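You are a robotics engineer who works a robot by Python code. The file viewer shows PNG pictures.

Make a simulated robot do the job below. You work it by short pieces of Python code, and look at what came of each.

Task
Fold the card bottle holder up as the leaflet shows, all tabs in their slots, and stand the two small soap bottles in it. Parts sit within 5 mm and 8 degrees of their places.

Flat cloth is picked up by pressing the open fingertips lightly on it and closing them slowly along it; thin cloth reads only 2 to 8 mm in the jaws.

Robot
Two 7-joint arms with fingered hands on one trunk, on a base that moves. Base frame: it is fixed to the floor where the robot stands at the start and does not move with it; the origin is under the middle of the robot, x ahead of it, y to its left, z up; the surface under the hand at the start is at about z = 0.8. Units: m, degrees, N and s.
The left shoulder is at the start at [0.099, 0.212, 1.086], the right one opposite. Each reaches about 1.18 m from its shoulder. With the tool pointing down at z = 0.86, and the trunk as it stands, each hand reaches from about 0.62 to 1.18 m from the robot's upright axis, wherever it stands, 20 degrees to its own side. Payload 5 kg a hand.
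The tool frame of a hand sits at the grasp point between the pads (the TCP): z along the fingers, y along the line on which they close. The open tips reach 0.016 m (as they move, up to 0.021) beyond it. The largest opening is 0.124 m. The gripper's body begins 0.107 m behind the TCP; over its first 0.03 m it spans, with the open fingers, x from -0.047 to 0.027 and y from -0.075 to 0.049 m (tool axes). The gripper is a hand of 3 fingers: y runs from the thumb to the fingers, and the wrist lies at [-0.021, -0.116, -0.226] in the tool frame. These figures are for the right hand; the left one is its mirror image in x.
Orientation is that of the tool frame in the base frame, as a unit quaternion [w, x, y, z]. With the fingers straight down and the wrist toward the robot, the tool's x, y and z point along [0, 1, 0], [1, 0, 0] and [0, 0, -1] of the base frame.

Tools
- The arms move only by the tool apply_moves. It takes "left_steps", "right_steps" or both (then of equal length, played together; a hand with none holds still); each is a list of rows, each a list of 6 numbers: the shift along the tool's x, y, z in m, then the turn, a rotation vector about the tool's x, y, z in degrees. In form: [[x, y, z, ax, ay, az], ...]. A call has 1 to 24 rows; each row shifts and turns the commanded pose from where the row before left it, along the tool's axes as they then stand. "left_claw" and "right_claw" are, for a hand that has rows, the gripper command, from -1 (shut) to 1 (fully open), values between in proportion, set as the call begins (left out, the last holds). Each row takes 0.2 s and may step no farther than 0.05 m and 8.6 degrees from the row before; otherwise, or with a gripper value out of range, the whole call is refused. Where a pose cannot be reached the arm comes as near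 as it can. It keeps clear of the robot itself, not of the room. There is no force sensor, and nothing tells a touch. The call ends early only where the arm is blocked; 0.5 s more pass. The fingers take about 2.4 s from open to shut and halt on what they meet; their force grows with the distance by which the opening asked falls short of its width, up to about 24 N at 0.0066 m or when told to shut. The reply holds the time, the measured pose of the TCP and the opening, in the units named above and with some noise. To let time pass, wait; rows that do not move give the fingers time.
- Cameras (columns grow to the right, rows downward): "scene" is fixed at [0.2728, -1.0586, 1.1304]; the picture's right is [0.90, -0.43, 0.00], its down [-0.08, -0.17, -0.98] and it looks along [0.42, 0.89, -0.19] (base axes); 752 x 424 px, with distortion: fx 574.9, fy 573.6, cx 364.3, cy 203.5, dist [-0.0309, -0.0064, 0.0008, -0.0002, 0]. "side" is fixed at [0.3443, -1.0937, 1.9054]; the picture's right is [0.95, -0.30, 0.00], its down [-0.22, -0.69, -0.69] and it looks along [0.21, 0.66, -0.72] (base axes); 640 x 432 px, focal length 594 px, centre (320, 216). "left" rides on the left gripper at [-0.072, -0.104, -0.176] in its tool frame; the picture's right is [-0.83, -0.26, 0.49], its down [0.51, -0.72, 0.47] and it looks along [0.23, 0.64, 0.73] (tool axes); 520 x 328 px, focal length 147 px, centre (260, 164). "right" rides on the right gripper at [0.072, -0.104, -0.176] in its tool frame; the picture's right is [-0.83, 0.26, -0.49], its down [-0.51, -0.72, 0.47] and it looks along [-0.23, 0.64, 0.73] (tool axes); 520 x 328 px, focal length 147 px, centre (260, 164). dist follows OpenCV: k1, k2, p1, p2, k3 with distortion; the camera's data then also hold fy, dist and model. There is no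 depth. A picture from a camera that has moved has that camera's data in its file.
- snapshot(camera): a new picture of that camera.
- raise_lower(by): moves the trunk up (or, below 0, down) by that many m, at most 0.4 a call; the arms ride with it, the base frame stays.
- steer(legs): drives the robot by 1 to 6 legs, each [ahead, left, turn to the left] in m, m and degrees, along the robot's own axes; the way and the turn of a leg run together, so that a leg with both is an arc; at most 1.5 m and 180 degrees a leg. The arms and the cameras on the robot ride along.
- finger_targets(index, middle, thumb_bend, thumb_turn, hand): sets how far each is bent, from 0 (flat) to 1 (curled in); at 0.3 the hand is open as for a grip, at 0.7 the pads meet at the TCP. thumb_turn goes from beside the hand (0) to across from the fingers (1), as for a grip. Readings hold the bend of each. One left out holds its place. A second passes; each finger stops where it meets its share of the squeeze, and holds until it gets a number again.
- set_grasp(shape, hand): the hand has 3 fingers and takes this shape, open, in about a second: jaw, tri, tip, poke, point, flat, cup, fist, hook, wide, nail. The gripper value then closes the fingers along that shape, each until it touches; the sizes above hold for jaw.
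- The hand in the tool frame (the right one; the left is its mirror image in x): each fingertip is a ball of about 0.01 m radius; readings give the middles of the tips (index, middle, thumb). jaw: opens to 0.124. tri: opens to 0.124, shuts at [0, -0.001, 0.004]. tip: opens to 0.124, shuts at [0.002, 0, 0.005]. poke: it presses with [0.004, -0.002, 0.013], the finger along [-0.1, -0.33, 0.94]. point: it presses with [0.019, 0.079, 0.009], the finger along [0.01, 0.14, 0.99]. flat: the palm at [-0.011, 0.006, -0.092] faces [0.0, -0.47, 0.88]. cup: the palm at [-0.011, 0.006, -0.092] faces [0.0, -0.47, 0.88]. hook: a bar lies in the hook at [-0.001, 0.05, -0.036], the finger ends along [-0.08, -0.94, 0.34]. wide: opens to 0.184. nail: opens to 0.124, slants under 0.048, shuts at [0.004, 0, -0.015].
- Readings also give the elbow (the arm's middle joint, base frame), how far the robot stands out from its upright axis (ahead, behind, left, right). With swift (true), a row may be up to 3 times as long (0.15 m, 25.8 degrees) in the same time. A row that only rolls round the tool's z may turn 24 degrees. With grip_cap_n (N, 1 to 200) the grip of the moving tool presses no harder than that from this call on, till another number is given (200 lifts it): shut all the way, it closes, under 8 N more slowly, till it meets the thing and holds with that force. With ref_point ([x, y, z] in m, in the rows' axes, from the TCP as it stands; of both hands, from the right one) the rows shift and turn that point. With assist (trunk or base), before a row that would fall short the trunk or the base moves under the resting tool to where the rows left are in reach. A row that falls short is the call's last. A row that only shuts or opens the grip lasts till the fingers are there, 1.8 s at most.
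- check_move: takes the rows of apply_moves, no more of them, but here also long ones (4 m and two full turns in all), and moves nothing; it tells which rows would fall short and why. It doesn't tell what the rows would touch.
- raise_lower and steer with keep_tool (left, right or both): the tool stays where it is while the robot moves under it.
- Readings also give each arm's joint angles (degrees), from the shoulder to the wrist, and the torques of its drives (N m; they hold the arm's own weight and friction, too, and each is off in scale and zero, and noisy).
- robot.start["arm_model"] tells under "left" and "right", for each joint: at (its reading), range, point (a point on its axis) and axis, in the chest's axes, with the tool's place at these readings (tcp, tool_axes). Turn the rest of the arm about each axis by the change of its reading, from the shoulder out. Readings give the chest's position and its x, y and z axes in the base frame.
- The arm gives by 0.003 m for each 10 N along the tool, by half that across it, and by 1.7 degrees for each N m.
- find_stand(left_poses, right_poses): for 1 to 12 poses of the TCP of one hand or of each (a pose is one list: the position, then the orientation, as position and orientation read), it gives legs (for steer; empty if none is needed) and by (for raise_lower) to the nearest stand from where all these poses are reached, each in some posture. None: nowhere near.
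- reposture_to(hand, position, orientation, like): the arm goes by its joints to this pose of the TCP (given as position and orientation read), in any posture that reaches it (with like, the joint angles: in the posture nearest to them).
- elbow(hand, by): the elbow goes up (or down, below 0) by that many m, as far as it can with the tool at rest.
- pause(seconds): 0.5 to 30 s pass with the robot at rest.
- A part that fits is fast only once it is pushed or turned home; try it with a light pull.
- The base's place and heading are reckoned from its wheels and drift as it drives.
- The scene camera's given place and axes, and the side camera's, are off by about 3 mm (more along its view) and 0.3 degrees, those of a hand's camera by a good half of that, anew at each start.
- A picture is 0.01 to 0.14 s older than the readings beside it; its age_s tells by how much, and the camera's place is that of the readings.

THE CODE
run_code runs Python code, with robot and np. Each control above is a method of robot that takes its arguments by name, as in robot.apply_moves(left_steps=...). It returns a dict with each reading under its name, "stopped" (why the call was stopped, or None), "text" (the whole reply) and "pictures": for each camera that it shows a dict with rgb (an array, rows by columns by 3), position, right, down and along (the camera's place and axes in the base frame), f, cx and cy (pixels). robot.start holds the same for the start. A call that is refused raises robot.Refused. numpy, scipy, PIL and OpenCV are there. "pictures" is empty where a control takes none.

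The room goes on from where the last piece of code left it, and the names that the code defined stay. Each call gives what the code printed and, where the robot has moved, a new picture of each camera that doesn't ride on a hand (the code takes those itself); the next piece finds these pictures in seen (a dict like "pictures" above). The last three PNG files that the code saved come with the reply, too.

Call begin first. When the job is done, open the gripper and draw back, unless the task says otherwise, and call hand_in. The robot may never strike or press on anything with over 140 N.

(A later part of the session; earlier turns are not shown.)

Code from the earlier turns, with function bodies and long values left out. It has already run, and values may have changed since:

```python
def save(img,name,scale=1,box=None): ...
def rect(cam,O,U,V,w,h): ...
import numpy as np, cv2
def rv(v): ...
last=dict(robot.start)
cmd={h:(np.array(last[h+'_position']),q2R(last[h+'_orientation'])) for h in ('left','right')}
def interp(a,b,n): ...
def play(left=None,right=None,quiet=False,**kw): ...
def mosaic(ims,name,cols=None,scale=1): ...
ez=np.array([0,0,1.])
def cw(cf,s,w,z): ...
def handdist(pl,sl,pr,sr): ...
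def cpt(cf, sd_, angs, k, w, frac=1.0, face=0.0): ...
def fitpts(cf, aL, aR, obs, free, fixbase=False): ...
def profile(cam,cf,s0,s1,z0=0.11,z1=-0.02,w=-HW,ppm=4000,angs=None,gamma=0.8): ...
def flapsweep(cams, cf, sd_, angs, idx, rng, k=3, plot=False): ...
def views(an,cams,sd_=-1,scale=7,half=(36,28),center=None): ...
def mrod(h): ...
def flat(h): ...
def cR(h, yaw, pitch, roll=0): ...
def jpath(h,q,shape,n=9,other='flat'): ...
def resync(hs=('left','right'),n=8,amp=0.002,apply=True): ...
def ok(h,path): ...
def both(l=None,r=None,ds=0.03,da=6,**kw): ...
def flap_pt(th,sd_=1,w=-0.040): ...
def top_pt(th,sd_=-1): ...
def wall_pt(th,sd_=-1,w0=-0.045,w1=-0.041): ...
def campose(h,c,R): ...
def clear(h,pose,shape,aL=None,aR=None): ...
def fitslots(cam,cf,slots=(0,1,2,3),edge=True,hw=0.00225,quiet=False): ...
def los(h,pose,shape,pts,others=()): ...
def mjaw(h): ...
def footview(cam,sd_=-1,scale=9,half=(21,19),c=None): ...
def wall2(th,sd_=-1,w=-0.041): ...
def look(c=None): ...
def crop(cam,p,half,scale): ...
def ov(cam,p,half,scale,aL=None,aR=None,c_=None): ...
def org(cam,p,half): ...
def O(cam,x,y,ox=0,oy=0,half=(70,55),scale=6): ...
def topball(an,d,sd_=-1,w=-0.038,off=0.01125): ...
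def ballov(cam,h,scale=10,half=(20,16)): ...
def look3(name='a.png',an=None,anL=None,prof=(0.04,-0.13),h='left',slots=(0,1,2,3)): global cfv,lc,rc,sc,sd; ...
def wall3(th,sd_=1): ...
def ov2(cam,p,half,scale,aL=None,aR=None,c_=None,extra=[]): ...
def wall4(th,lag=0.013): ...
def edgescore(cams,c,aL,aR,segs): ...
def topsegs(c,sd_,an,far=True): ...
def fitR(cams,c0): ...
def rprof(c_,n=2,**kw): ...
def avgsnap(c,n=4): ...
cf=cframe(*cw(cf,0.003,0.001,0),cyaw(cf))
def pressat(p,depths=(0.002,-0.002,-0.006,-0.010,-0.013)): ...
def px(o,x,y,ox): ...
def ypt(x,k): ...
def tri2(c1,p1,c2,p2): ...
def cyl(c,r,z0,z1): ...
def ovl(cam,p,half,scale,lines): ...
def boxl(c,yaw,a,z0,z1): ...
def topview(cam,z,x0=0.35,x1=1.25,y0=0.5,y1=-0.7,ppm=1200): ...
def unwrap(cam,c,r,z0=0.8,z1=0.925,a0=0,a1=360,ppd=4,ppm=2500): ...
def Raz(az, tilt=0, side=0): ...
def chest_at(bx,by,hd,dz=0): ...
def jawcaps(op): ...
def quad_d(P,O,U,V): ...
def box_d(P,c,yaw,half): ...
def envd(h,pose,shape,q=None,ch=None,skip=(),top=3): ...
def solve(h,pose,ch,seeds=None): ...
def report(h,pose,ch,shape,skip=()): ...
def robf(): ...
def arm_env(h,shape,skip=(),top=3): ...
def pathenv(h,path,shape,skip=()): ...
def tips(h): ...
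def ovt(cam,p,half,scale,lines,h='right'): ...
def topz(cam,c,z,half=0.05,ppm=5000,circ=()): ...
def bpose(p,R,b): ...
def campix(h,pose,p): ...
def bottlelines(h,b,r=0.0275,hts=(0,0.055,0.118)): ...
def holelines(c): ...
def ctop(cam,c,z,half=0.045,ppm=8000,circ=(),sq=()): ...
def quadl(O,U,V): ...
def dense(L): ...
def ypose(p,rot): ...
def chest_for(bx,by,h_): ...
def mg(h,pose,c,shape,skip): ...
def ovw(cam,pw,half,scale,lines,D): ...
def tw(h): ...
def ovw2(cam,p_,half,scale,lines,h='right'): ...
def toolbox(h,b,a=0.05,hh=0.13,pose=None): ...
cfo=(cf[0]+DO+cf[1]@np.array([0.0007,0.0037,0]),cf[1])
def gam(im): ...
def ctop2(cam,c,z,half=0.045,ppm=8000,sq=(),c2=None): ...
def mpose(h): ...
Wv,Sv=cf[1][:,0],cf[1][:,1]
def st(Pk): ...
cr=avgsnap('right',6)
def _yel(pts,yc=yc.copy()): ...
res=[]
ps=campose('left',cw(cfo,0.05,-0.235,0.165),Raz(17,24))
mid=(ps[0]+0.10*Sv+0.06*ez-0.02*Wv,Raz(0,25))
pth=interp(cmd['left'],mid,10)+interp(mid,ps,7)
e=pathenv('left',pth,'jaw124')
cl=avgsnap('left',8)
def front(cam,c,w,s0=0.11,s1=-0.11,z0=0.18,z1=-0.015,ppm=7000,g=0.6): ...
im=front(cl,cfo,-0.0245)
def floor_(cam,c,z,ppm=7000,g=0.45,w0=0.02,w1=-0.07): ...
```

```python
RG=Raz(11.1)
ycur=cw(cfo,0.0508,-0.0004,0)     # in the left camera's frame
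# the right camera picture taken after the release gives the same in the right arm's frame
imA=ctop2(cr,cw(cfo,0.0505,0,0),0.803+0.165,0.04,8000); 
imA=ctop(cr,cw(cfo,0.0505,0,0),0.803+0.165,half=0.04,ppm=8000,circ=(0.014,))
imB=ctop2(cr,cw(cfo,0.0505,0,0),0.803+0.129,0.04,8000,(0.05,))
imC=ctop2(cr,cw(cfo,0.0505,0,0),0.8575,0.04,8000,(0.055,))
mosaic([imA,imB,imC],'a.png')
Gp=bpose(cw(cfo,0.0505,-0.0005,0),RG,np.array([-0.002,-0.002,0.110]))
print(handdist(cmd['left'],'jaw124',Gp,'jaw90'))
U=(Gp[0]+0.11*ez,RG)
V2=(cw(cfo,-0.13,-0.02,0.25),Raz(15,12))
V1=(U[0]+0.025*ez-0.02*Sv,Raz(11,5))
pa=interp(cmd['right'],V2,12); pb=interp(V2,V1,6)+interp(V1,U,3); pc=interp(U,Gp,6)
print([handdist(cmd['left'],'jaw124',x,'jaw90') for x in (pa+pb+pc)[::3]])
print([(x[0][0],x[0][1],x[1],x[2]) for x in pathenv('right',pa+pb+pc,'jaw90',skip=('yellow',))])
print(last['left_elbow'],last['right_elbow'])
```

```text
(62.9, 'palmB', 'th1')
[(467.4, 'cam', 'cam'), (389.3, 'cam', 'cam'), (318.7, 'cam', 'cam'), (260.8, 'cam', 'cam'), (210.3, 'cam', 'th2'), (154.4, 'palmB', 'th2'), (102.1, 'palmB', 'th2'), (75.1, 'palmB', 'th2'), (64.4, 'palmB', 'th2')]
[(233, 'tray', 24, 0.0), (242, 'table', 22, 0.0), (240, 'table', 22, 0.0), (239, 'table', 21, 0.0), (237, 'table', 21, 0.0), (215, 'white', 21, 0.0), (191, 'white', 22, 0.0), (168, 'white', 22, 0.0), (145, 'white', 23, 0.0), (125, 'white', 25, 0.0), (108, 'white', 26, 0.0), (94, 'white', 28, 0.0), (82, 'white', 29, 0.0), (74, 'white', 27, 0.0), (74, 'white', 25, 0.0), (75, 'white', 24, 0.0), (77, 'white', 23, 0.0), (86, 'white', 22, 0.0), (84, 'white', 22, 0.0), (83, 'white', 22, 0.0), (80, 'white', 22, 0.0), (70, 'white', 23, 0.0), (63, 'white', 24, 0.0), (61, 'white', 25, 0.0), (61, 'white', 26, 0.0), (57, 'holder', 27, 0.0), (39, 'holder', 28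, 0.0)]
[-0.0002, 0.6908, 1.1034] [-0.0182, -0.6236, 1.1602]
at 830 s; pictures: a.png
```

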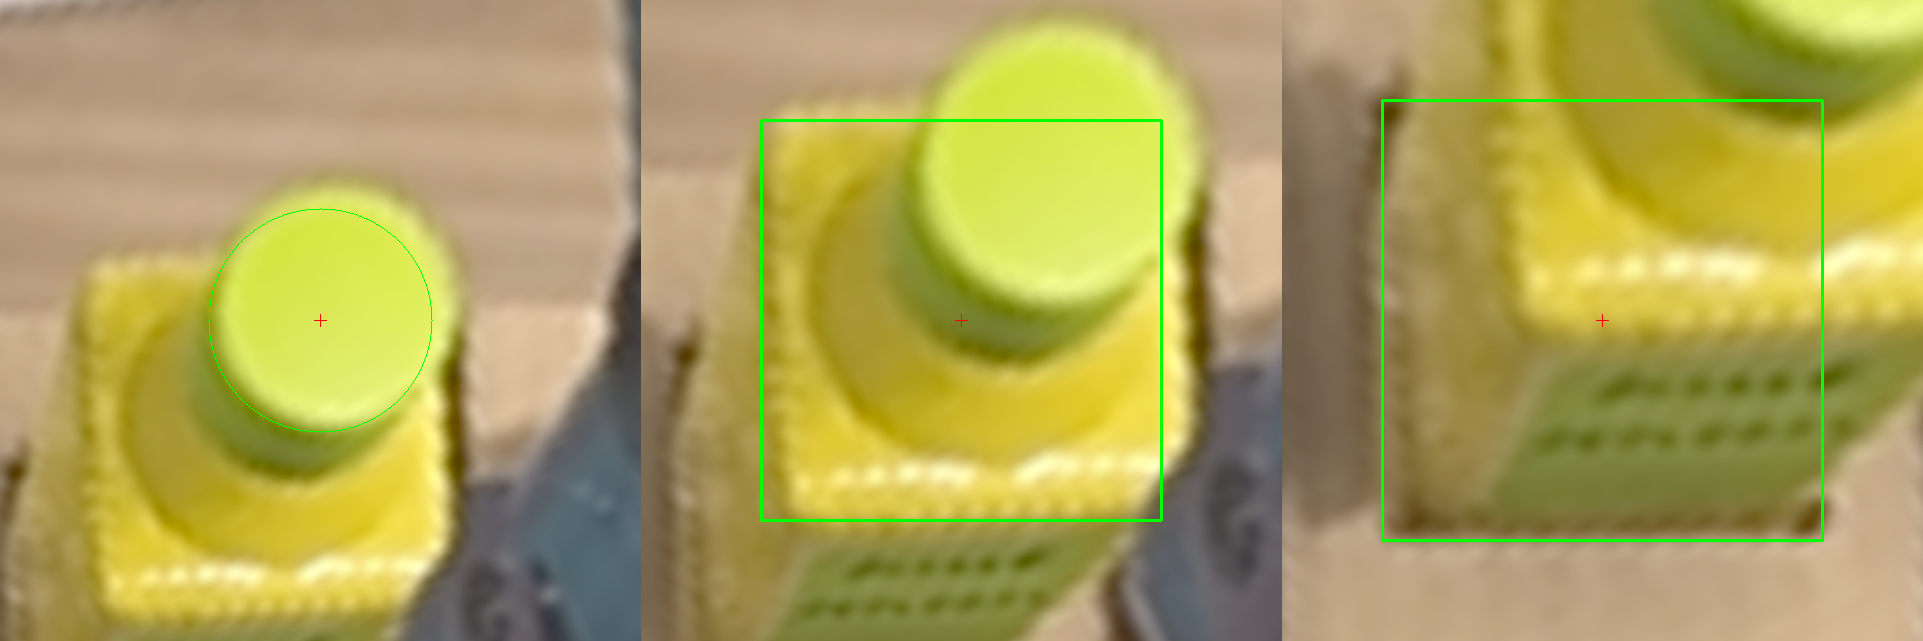

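```python
psL=(ps[0]+0.028*Sv+0.008*ez-0.006*Wv,Raz(12.5,24.3))
pl=interp(cmd['left'],psL,3); ok('left',pl); play(left=pl)
bG=np.array([-0.002,-0.002,0.110])
Gp=bpose(cw(cfo,0.0490,0.0005,0),RG,bG)
U=(Gp[0]+0.11*ez,RG)
V1=(U[0]+0.025*ez-0.02*Sv,Raz(11,5))
pa=interp(cmd['right'],V2,12); pb=interp(V2,V1,6)+interp(V1,U,3)
ok('right',pa+pb)
play(right=pa,right_claw=0.4)
play(right=pb)
cr=avgsnap('right',6)
tc=cw(cfo,0.0490,0.0005,0)
mosaic([ctop(cr,tc,0.803+0.165,half=0.04,ppm=8000,circ=(0.014,)),ctop2(cr,tc,0.803+0.129,0.04,8000,(0.05,))],'a.png')
cl=avgsnap('left',8); save(cl['rgb'],'c.png',2)
save(front(cl,cfo,-0.055,z0=0.075),'b.png')
```

```text
left P [0.3876 0.3717 0.8582] err mm [-0.9 -2.5  0.7] rot [-0.1 -0.   0.1] w 0.1208 q [87.6, 76.3, -84.8, 135.3, 1.9, -70.0, 93.8]
right P [0.4947 0.0812 1.0527] err mm [-2.9  0.4 -0.3] rot [ 0.1  0.1 -0.1] w 0.0879 q [106.9, 31.8, -69.2, 115.5, 42.0, -84.4, 61.5]
right P [0.4947 0.2649 1.0243] err mm [-0.3  1.6  1.3] rot [ 0.  -0.2 -0.1] w 0.0879 q [110.0, 7.6, -72.4, 94.3, 45.6, -93.3, 66.5]
at 836 s; pictures: scene, side, a.png, c.png, b.png
```

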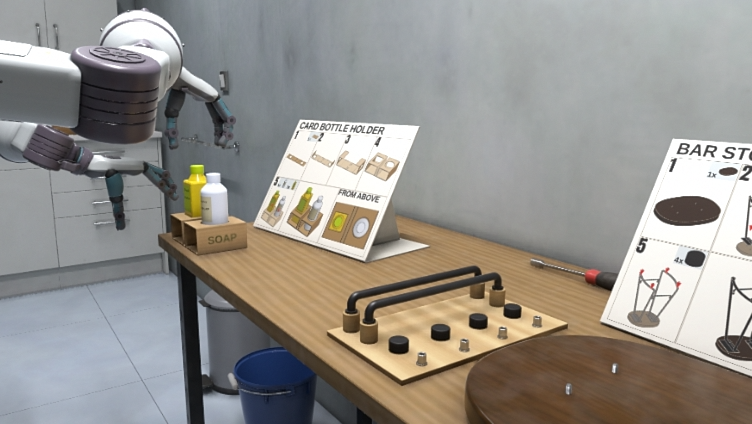

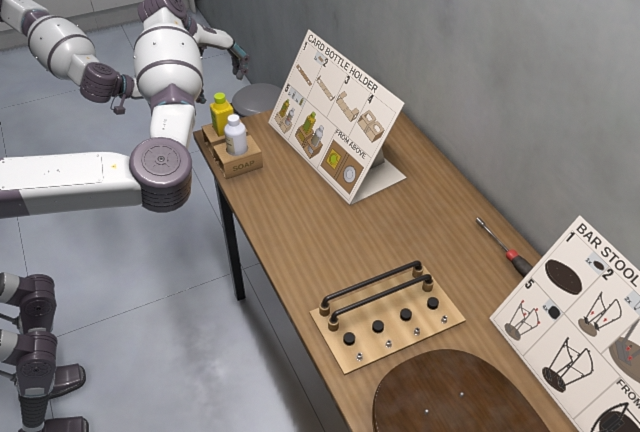

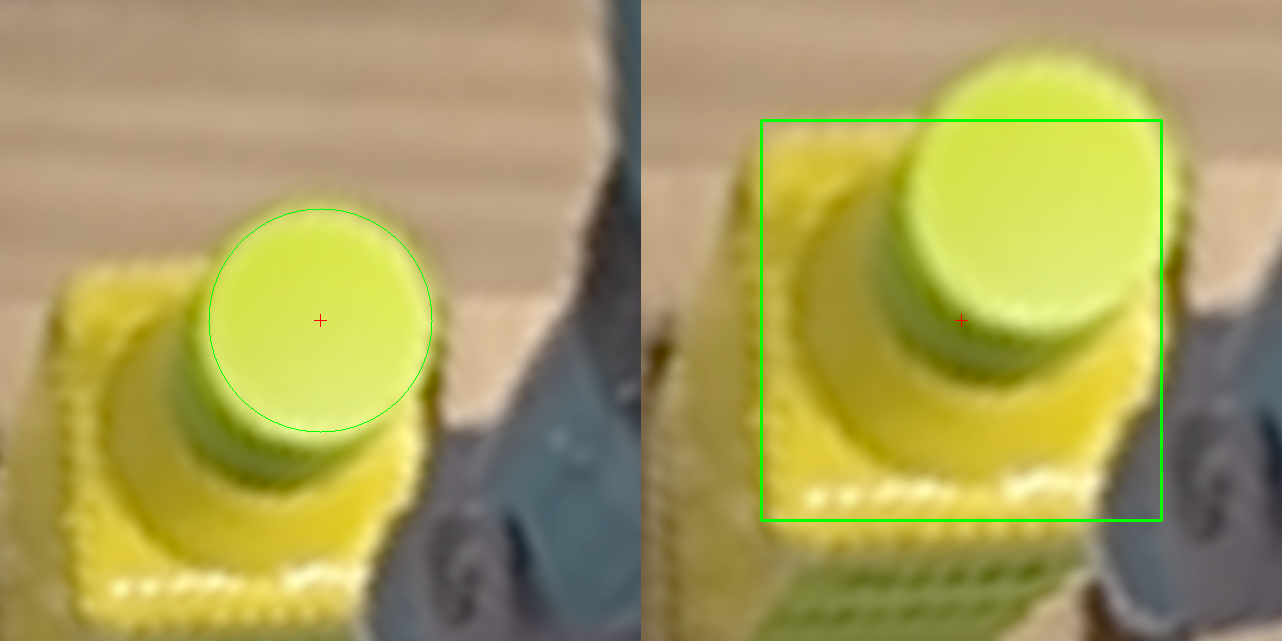

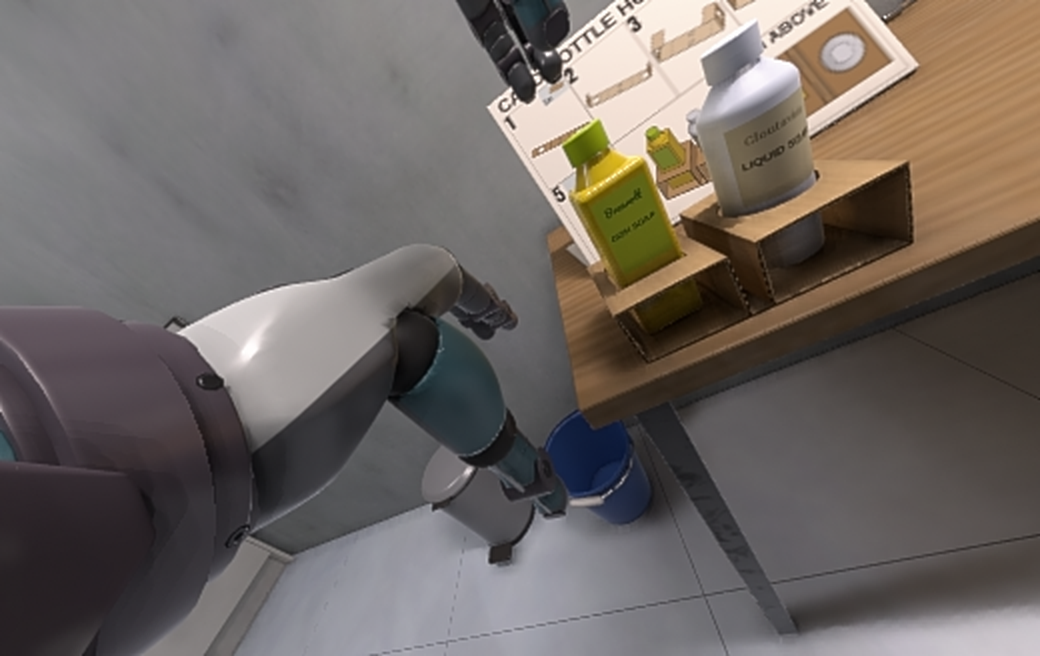

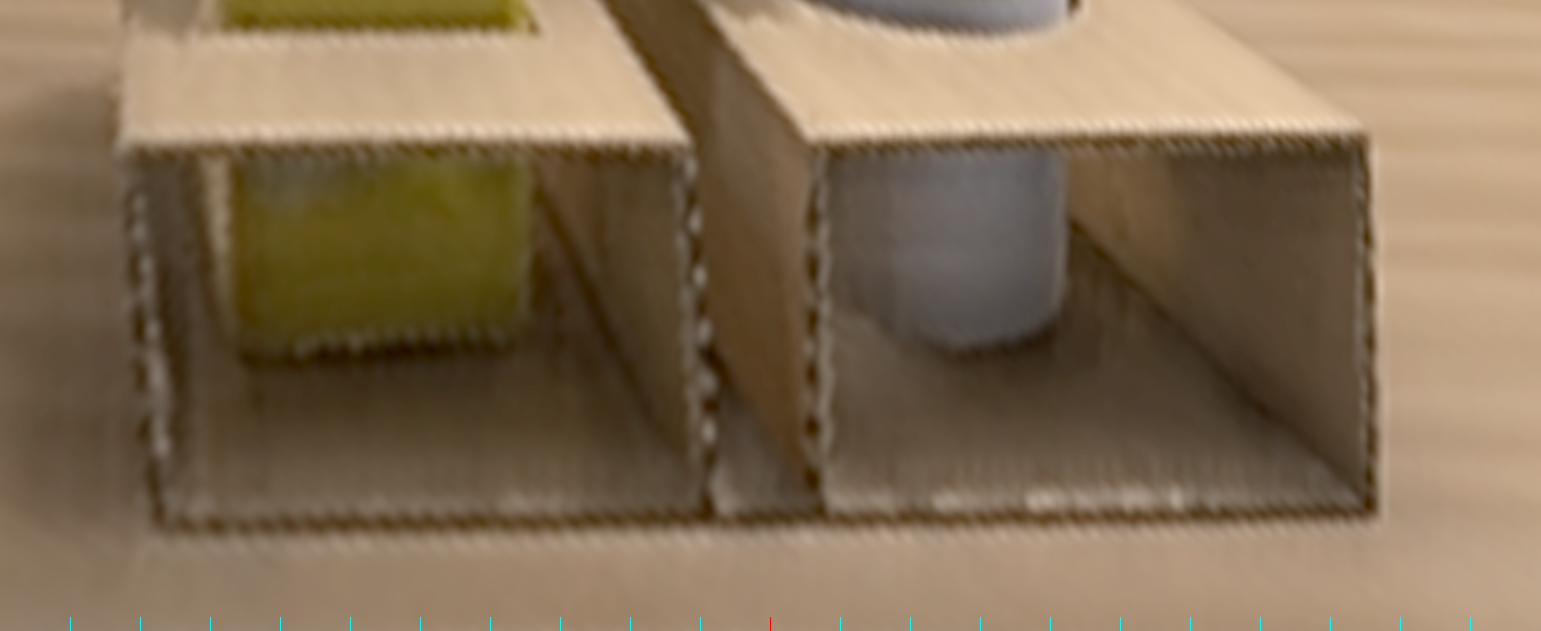

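```python
Gq=(Gp[0]-0.001*Sv-0.001*ez,RG)
pc=interp(cmd['right'],Gq,9); ok('right',pc)
play(right=pc+[Gq])
play(right=[Gq]*2,right_claw=0.05,grip_cap_n=14)
play(right=[Gq]*6,right_claw=-1)
print(last['right_fingertips'],last['right_joint torques'])
def look(n=6,name='a.png'):
    global cl
    cl=avgsnap('left',n)
    a=front(cl,cfo,-0.055,z0=0.075); b=front(cl,cfo,-0.0245,z0=0.10,z1=-0.005)
    save(np.vstack([b,a]),name)
look()
```

```text
right P [0.4944 0.2616 0.9124] err mm [-0.7 -0.7  0.4] rot [ 0.2 -0.3 -0.1] w 0.0879 q [102.9, 8.9, -77.8, 94.3, 38.7, -87.0, 68.8]
right P [0.4942 0.2617 0.9125] err mm [-0.9 -0.6  0.5] rot [ 0.2 -0.3 -0.1] w 0.065 q [102.9, 8.9, -77.8, 94.3, 38.6, -87.0, 68.8]
right P [0.4944 0.2618 0.912 ] err mm [-0.7 -0.5  0. ] rot [ 0.2 -0.3 -0.1] w 0.0447 q [102.9, 8.9, -77.8, 94.3, 38.6, -87.0, 68.8]
[[0.0084, 0.0278, 0.0047], [-0.0161, 0.0281, 0.005], [0.0005, -0.0388, 0.0022]] [44.19, -0.76, 19.01, 3.11, -0.99, 0.53, 0.12]
at 843 s; pictures: scene, side, a.png
```

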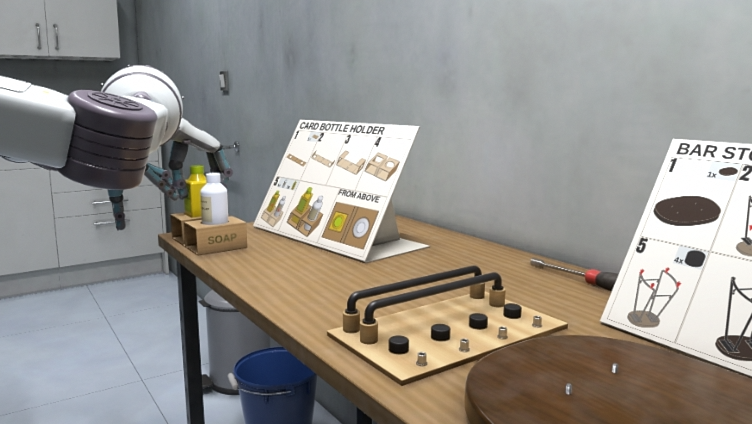

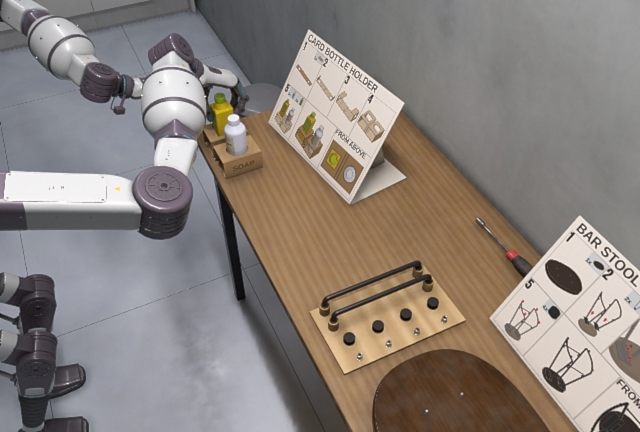

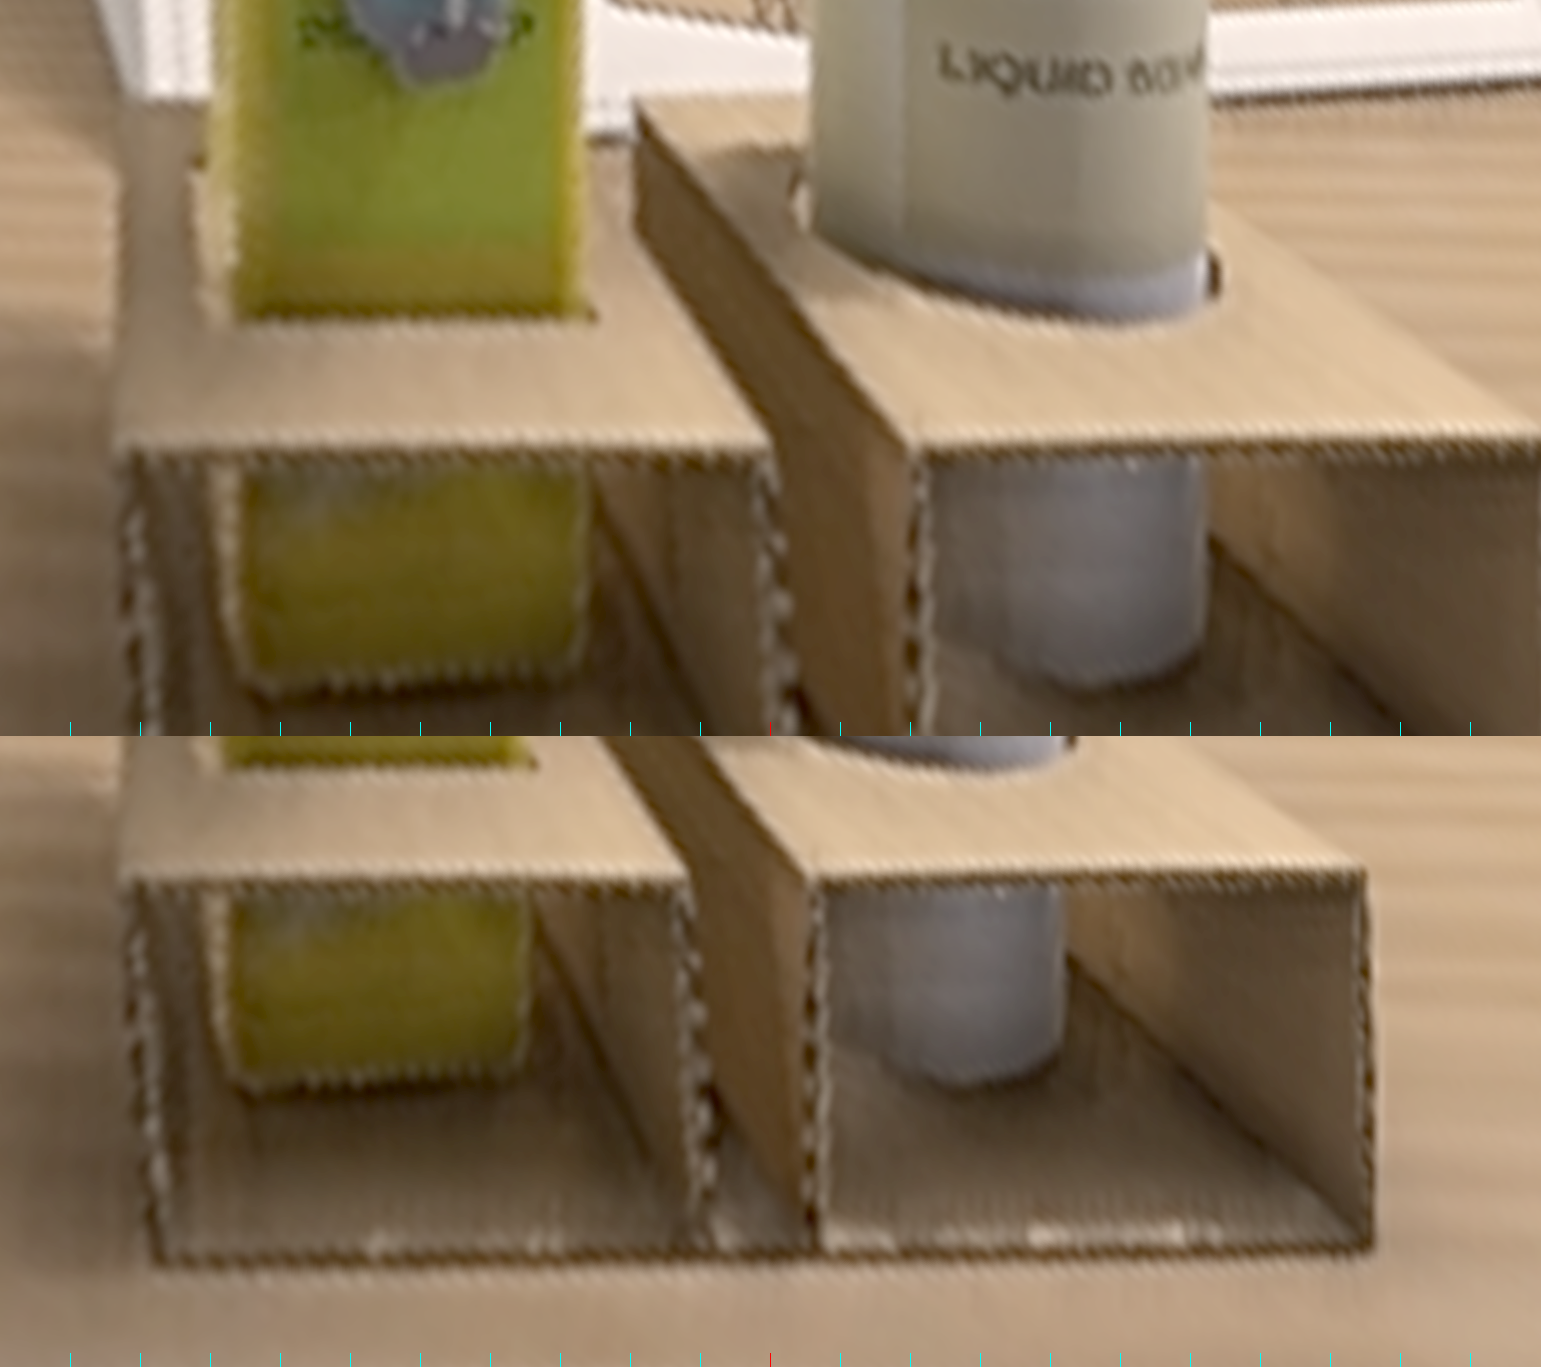

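```python
bG=np.array([-0.002,-0.0045,0.110])
def tgt(s,w,z,az): return bpose(cw(cfo,s,w,z),Raz(az),bG)
def st2():
    Pm,Rm=mpose('right'); print(np.round(cf[1].T@(Pm+Rm@bG-cfo[0]),4),last['right_joint torques'],last['right_grip_width'])
st2()
play(right=[tgt(0.0482,-0.0005,0.001,11.1),tgt(0.0482,0.0,0.003,11.1),tgt(0.0482,0.0,0.003,10),tgt(0.0482,0.0,0.003,8.6),tgt(0.0482,0.0,0.003,8.6)]); st2()
play(right=[tgt(0.0470,0.0,0.003,8.6),tgt(0.0460,0.0,0.003,8.6),tgt(0.0450,0.0,0.003,8.6),tgt(0.0450,0.0,0.003,8.6)]); st2()
look()
```

```text
[-0.0021  0.0478 -0.001 ] [44.19, -0.76, 19.01, 3.11, -0.99, 0.53, 0.12] 0.0447
right P [0.4955 0.2634 0.9164] err mm [-1.7  0.7  0.4] rot [ 0.1 -0.2  0.2] w 0.0446 q [103.4, 8.3, -78.0, 93.6, 38.6, -88.3, 70.9]
[-0.0011  0.0492  0.0034] [44.12, -0.51, 19.05, 2.64, -1.35, 0.55, 0.26] 0.0446
right P [0.4969 0.2608 0.918 ] err mm [-0.7  1.2  2. ] rot [ 0.1 -0.2  0.1] w 0.0446 q [103.3, 8.6, -77.9, 93.9, 38.6, -88.3, 70.8]
[-0.      0.0464  0.005 ] [45.11, -1.56, 19.83, 3.41, -1.33, 0.48, 0.07] 0.0446
at 845 s; pictures: scene, side, a.png
```

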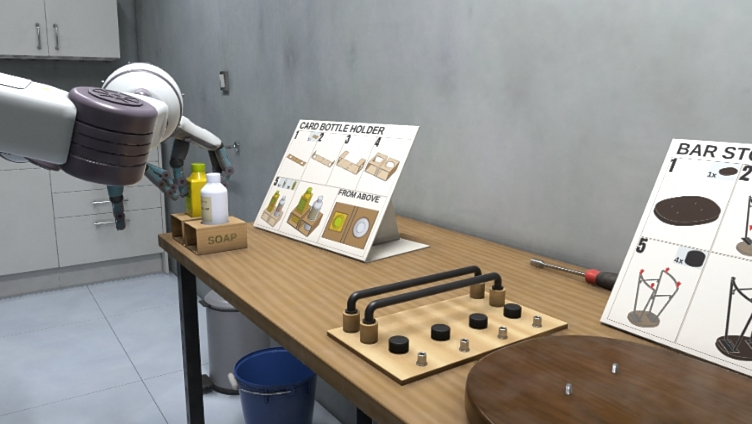

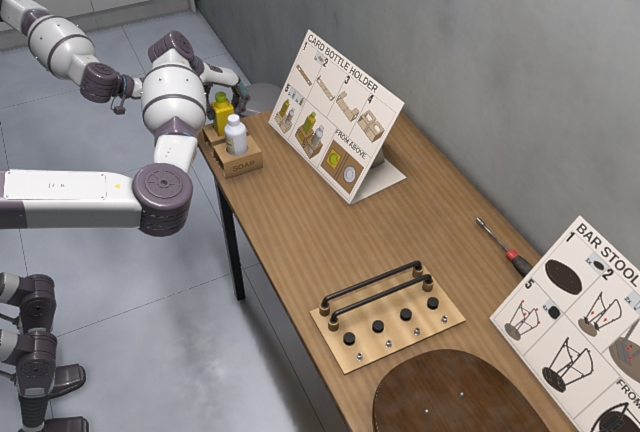

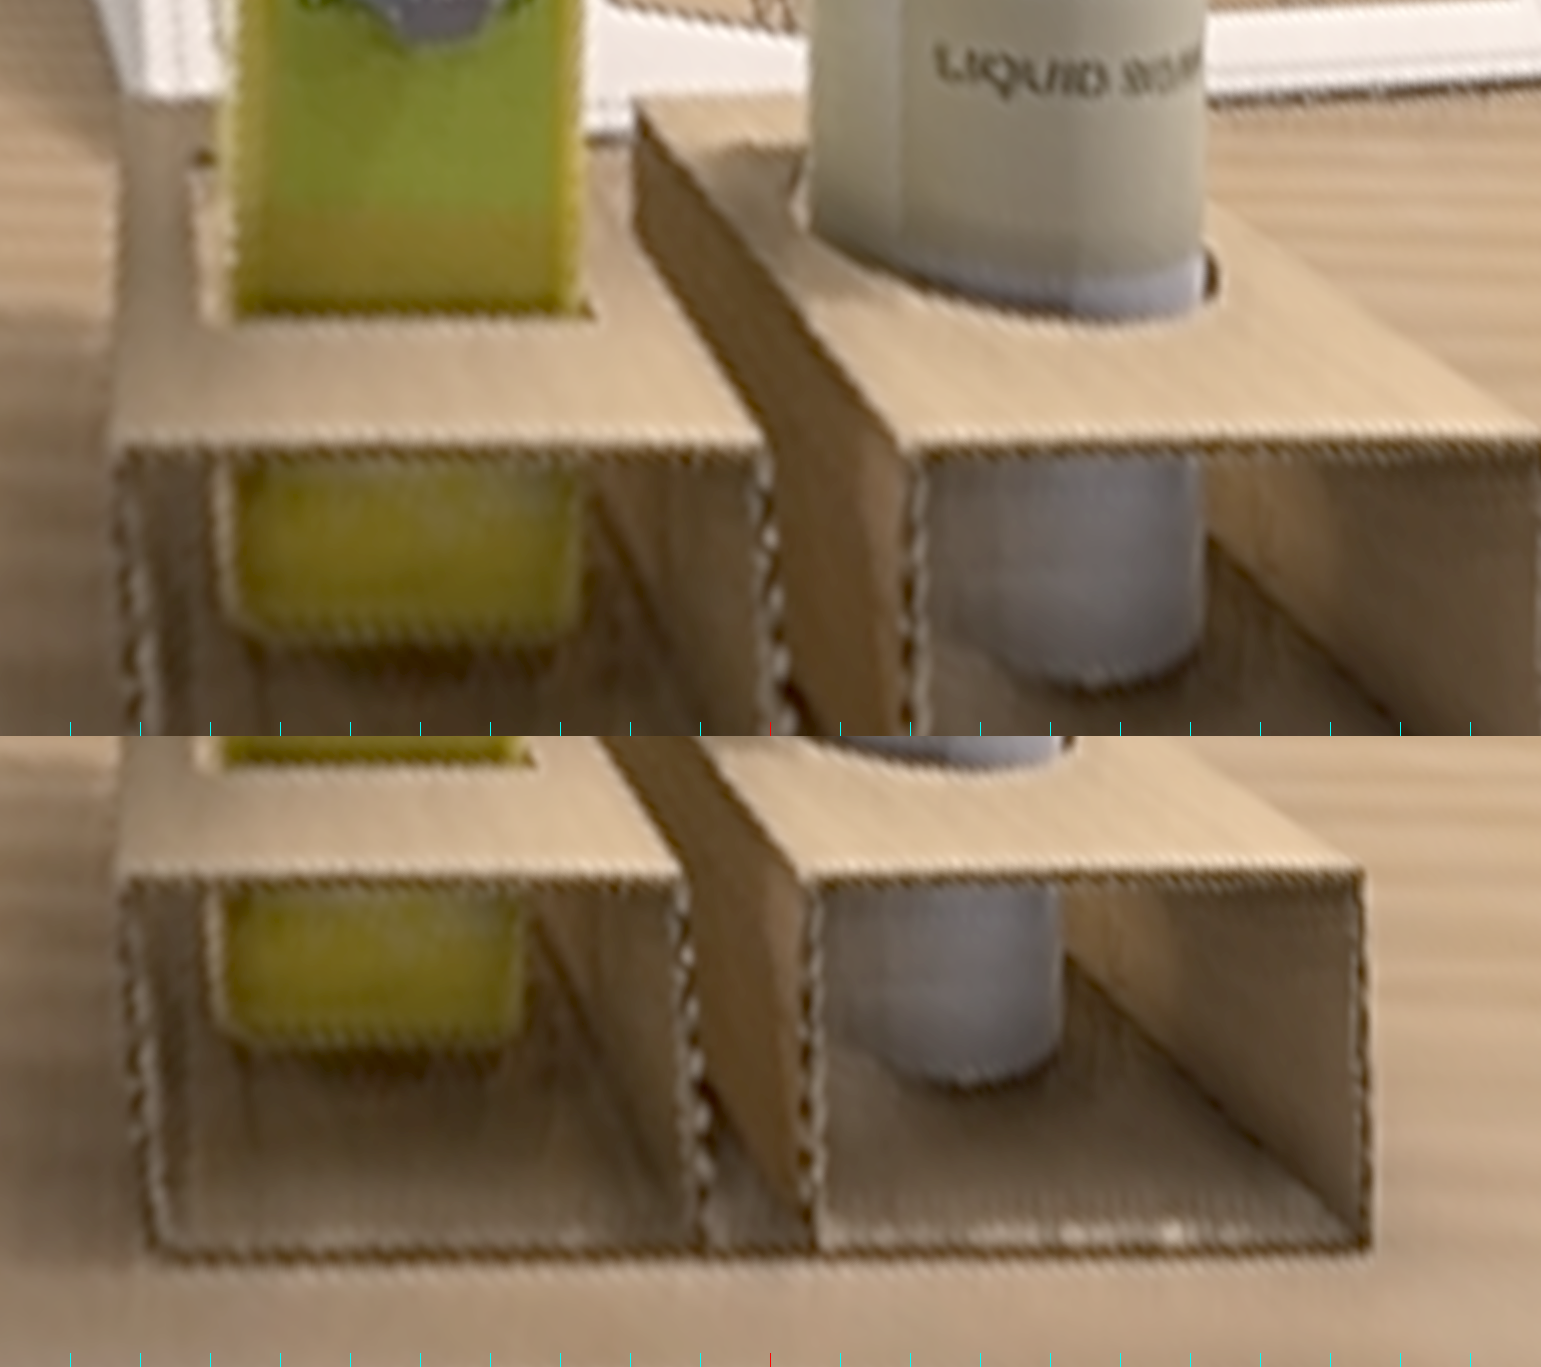

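```python
play(right=[tgt(0.0435,0.0,0.002,8.6),tgt(0.0425,0.0,0.002,8.6),tgt(0.0415,0.0,0.002,8.6),tgt(0.0415,0.0,0.002,8.6)]); st2()
look()
```

```text
right P [0.4987 0.2567 0.9153] err mm [0.6 0.6 0.3] rot [ 0.2 -0.3  0.1] w 0.0443 q [103.2, 9.0, -77.8, 94.0, 38.6, -88.1, 70.5]
[0.0013 0.0423 0.0023] [44.21, -1.42, 21.07, 3.36, -1.33, 0.61, 0.07] 0.0443
at 846 s; pictures: scene, side, a.png
```

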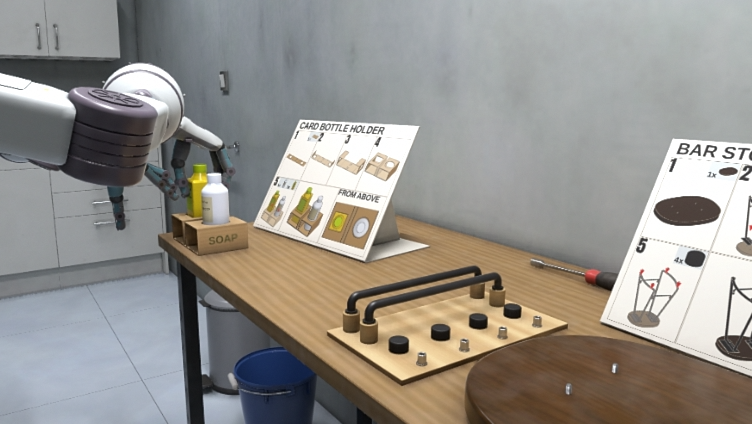

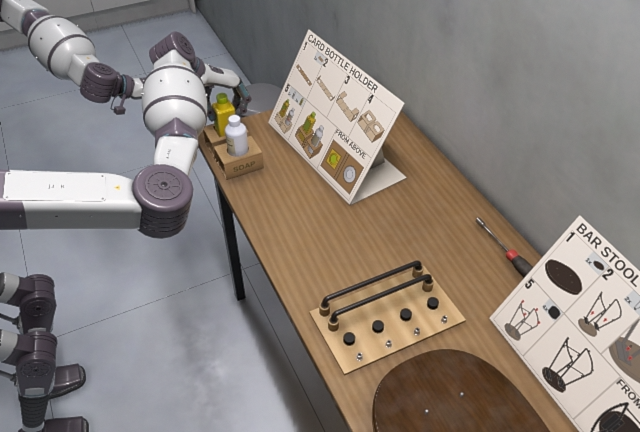

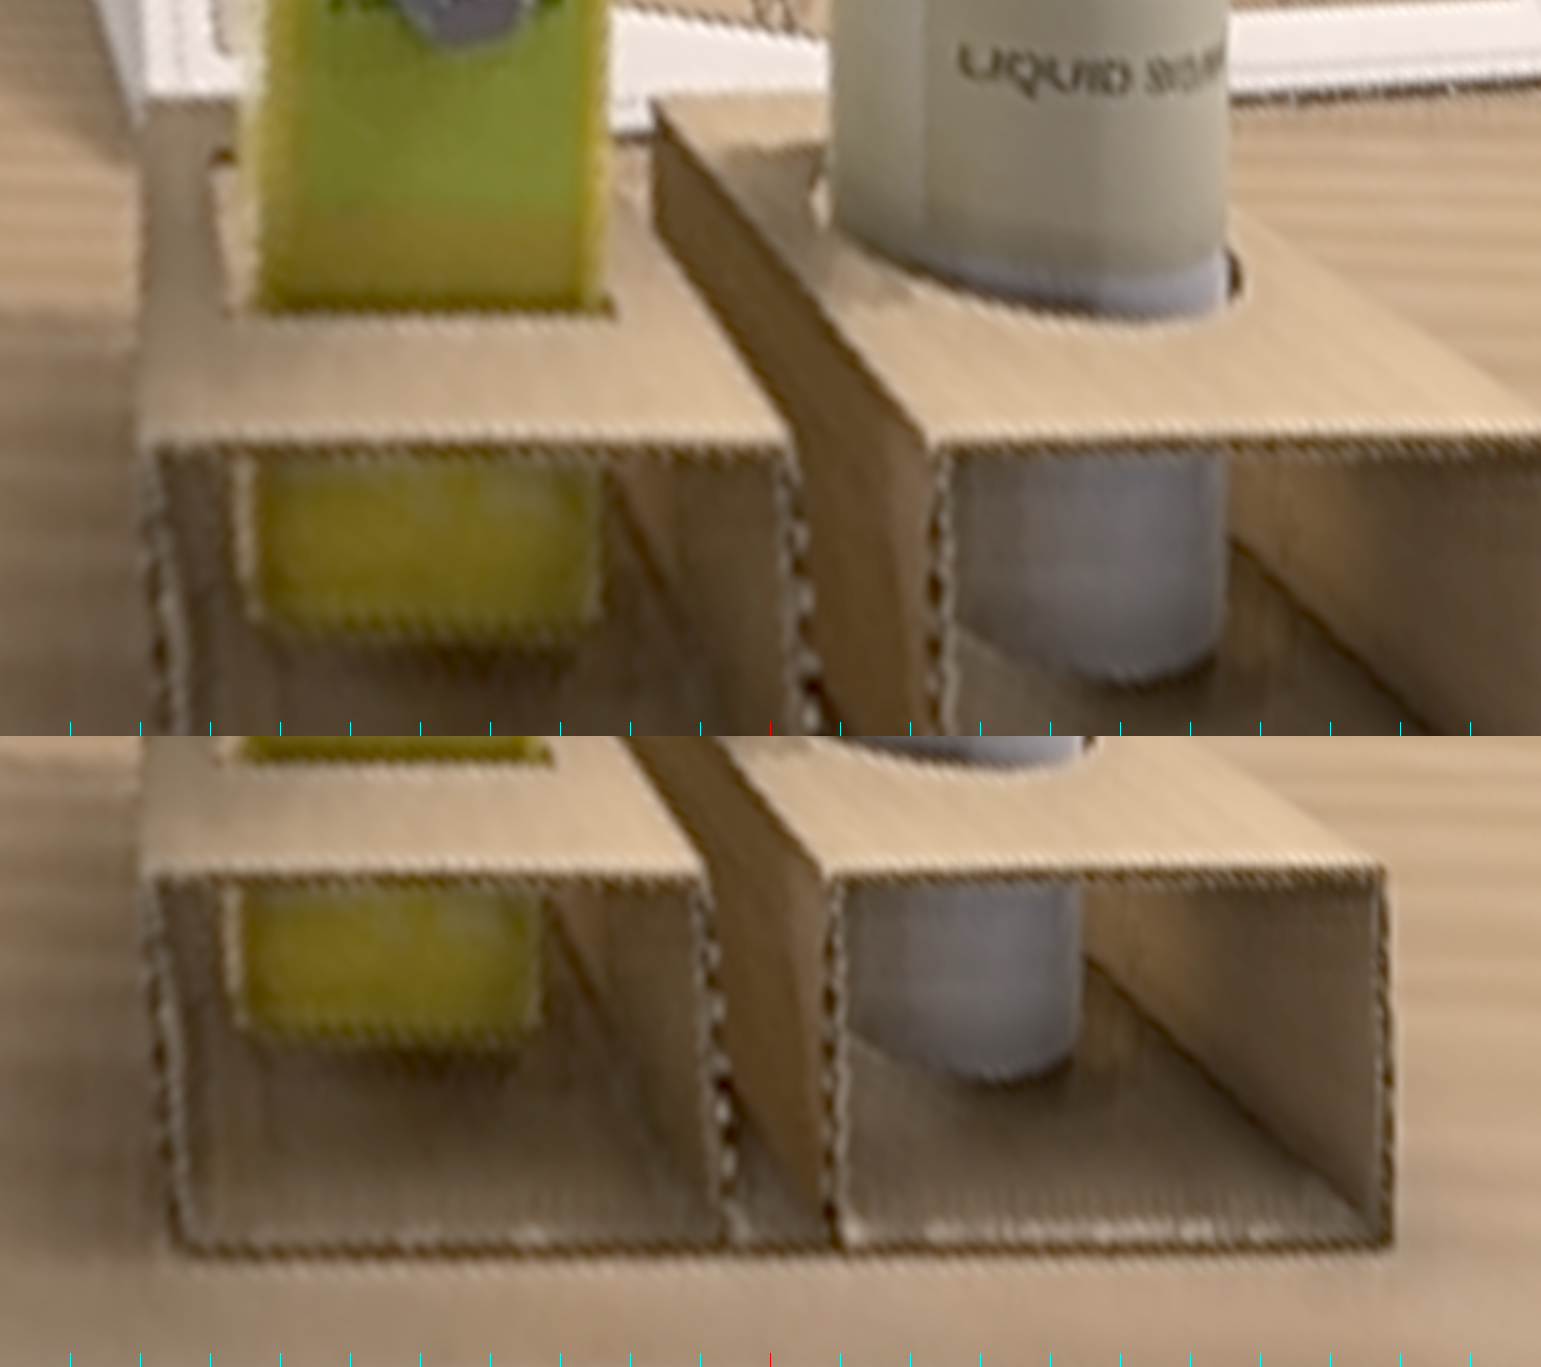

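```python
def rotabout(pose,pt,axis,deg):
    Rr=rv(np.array(axis)*deg); return (pt+Rr@(pose[0]-pt),Rr@pose[1])
cur=cmd['right']
piv=cw(cfo,0.0415-0.025,0,0.053)
# positive turn about +w takes the top (z) toward -s
print(rv(Wv*5)@ez, Sv)
Up=rotabout(cur,piv,Wv,-1.3)
play(right=[Up,Up]); st2()
Dn=(Up[0]-0.0035*ez,Up[1]); play(right=[Dn,Dn]); st2()
Dn=(Up[0]-0.0065*ez,Up[1]); play(right=[Dn,Dn]); st2()
look()
```

```text
[ 0.0119 -0.0863  0.9962] [-0.1369  0.9906  0.    ]
right P [0.4987 0.2581 0.9157] err mm [0.8 0.7 1.3] rot [ 0.4  0.  -0. ] w 0.0443 q [103.5, 8.5, -78.1, 93.4, 38.6, -88.8, 70.2]
[0.0009 0.0417 0.0027] [45.32, -1.0, 20.05, 3.95, -1.39, 0.42, 0.09] 0.0443
right P [0.499  0.2578 0.9129] err mm [1.1 0.4 2. ] rot [ 0.3 -0.1 -0. ] w 0.0443 q [103.3, 8.4, -78.3, 93.3, 38.4, -88.7, 70.3]
[ 0.0013  0.0412 -0.0001] [44.51, -0.94, 19.63, 2.23, -1.5, 0.43, 0.25] 0.0443
right P [0.4979 0.2591 0.9116] err mm [0.  1.7 3.7] rot [ 0.3 -0.1  0. ] w 0.0444 q [103.2, 8.4, -78.3, 93.3, 38.2, -88.6, 70.3]
[ 0.0006  0.0425 -0.0014] [40.89, -0.79, 16.52, 2.46, -0.85, 0.3, 0.06] 0.0444
at 847 s; pictures: scene, side, a.png
```

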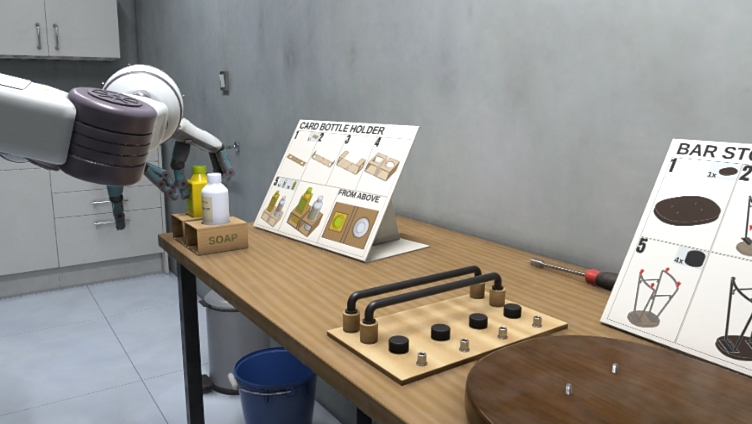

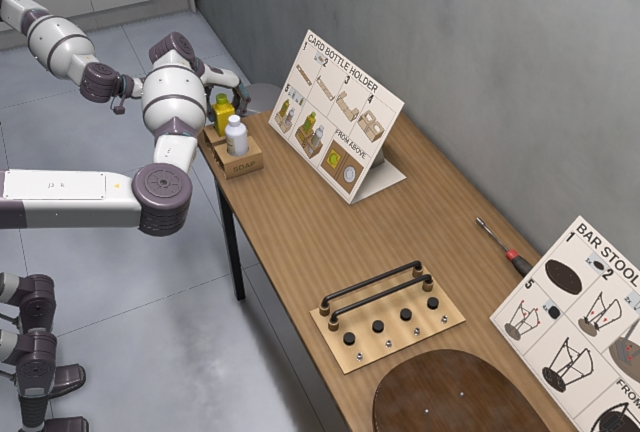

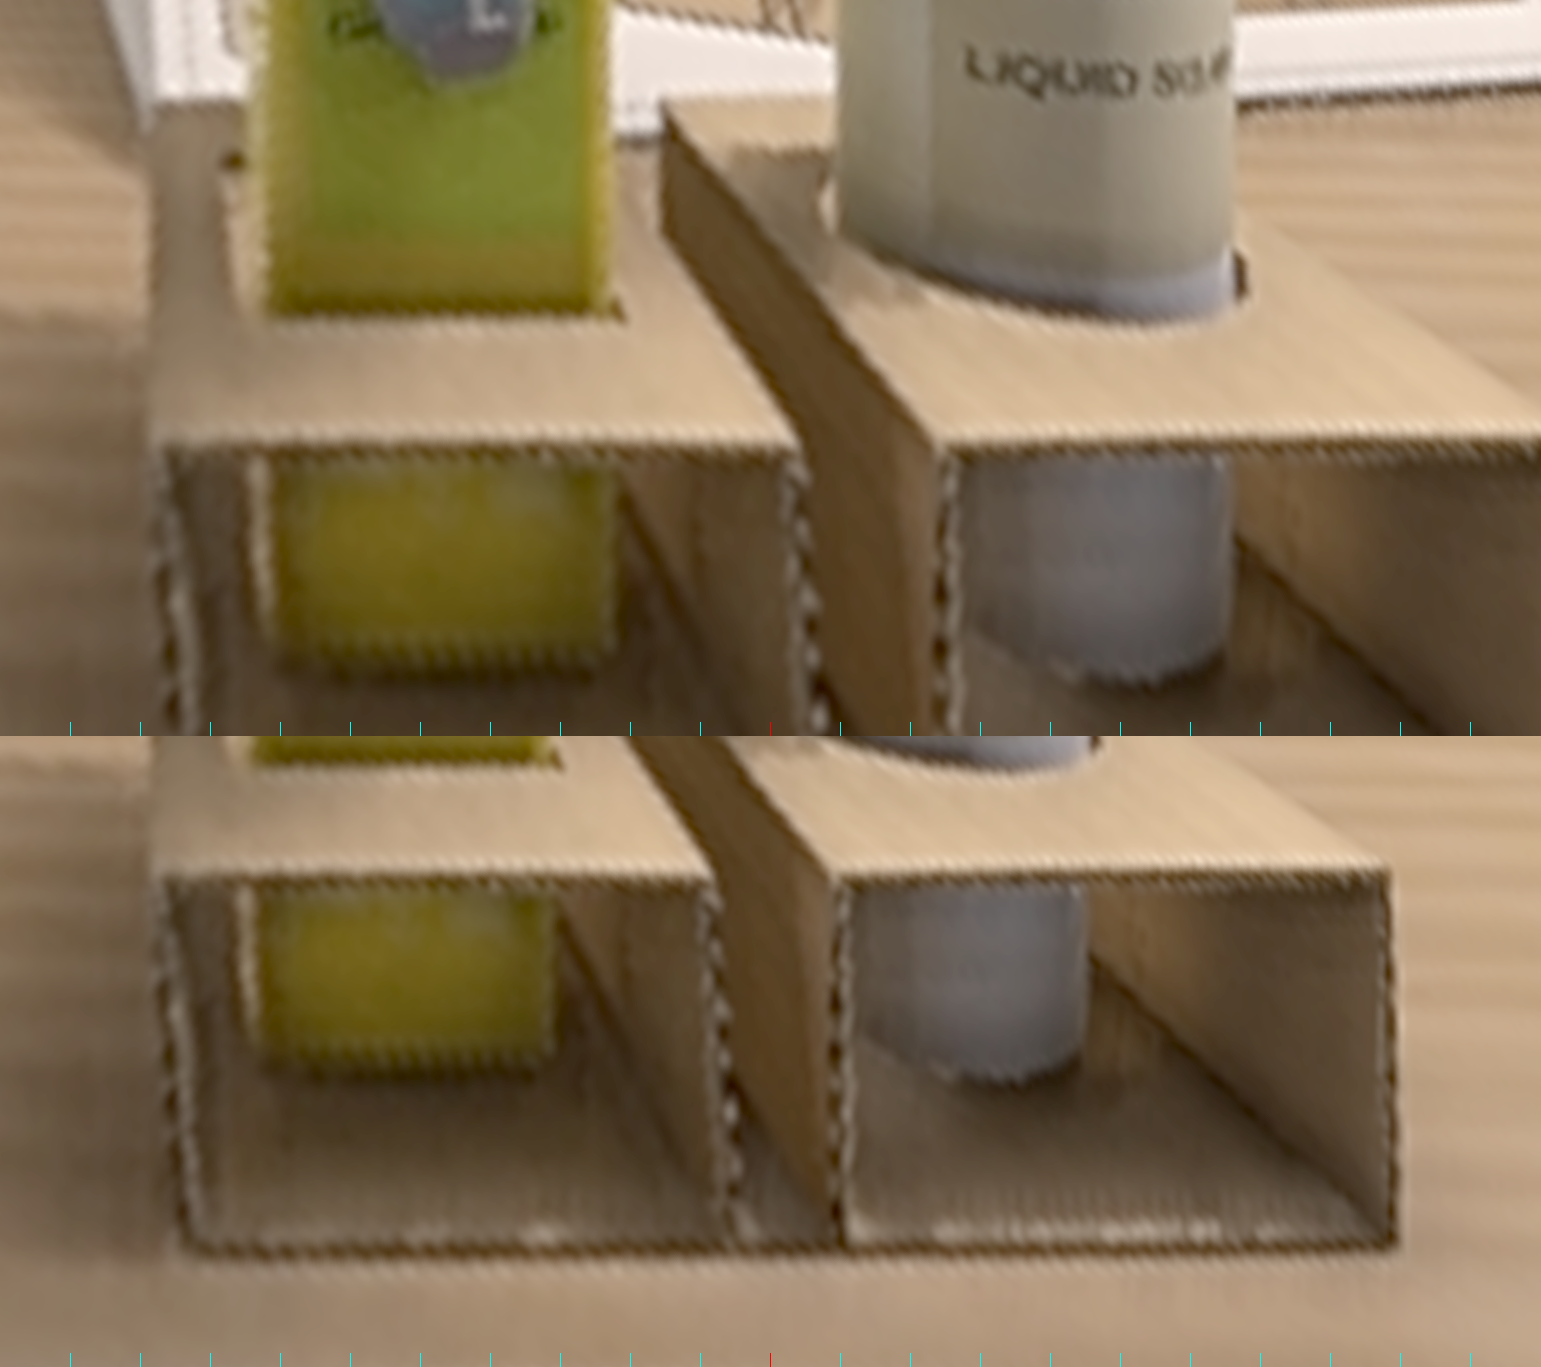

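```python
D0=cmd['right']
foot=cw(cfo,0.0415-0.025,0,0.0)
seq=[rotabout(D0,foot,Wv,a) for a in (0.75,1.5,2.25,3.0,3.0)]
play(right=seq); st2(); print(last['right_fingertips'])
look()
```

```text
right P [0.4992 0.2536 0.9119] err mm [0.5 1.7 2.7] rot [-0.1 -0.4 -0. ] w 0.0444 q [102.2, 9.8, -77.2, 94.6, 38.2, -87.1, 70.8]
[ 0.0014  0.0418 -0.0011] [40.88, 0.47, 16.76, 1.92, -0.87, -0.07, 0.03] 0.0444
[[0.0084, 0.0278, 0.0047], [-0.0161, 0.0281, 0.005], [0.0009, -0.0393, 0.0028]]
at 848 s; pictures: scene, side, a.png
```

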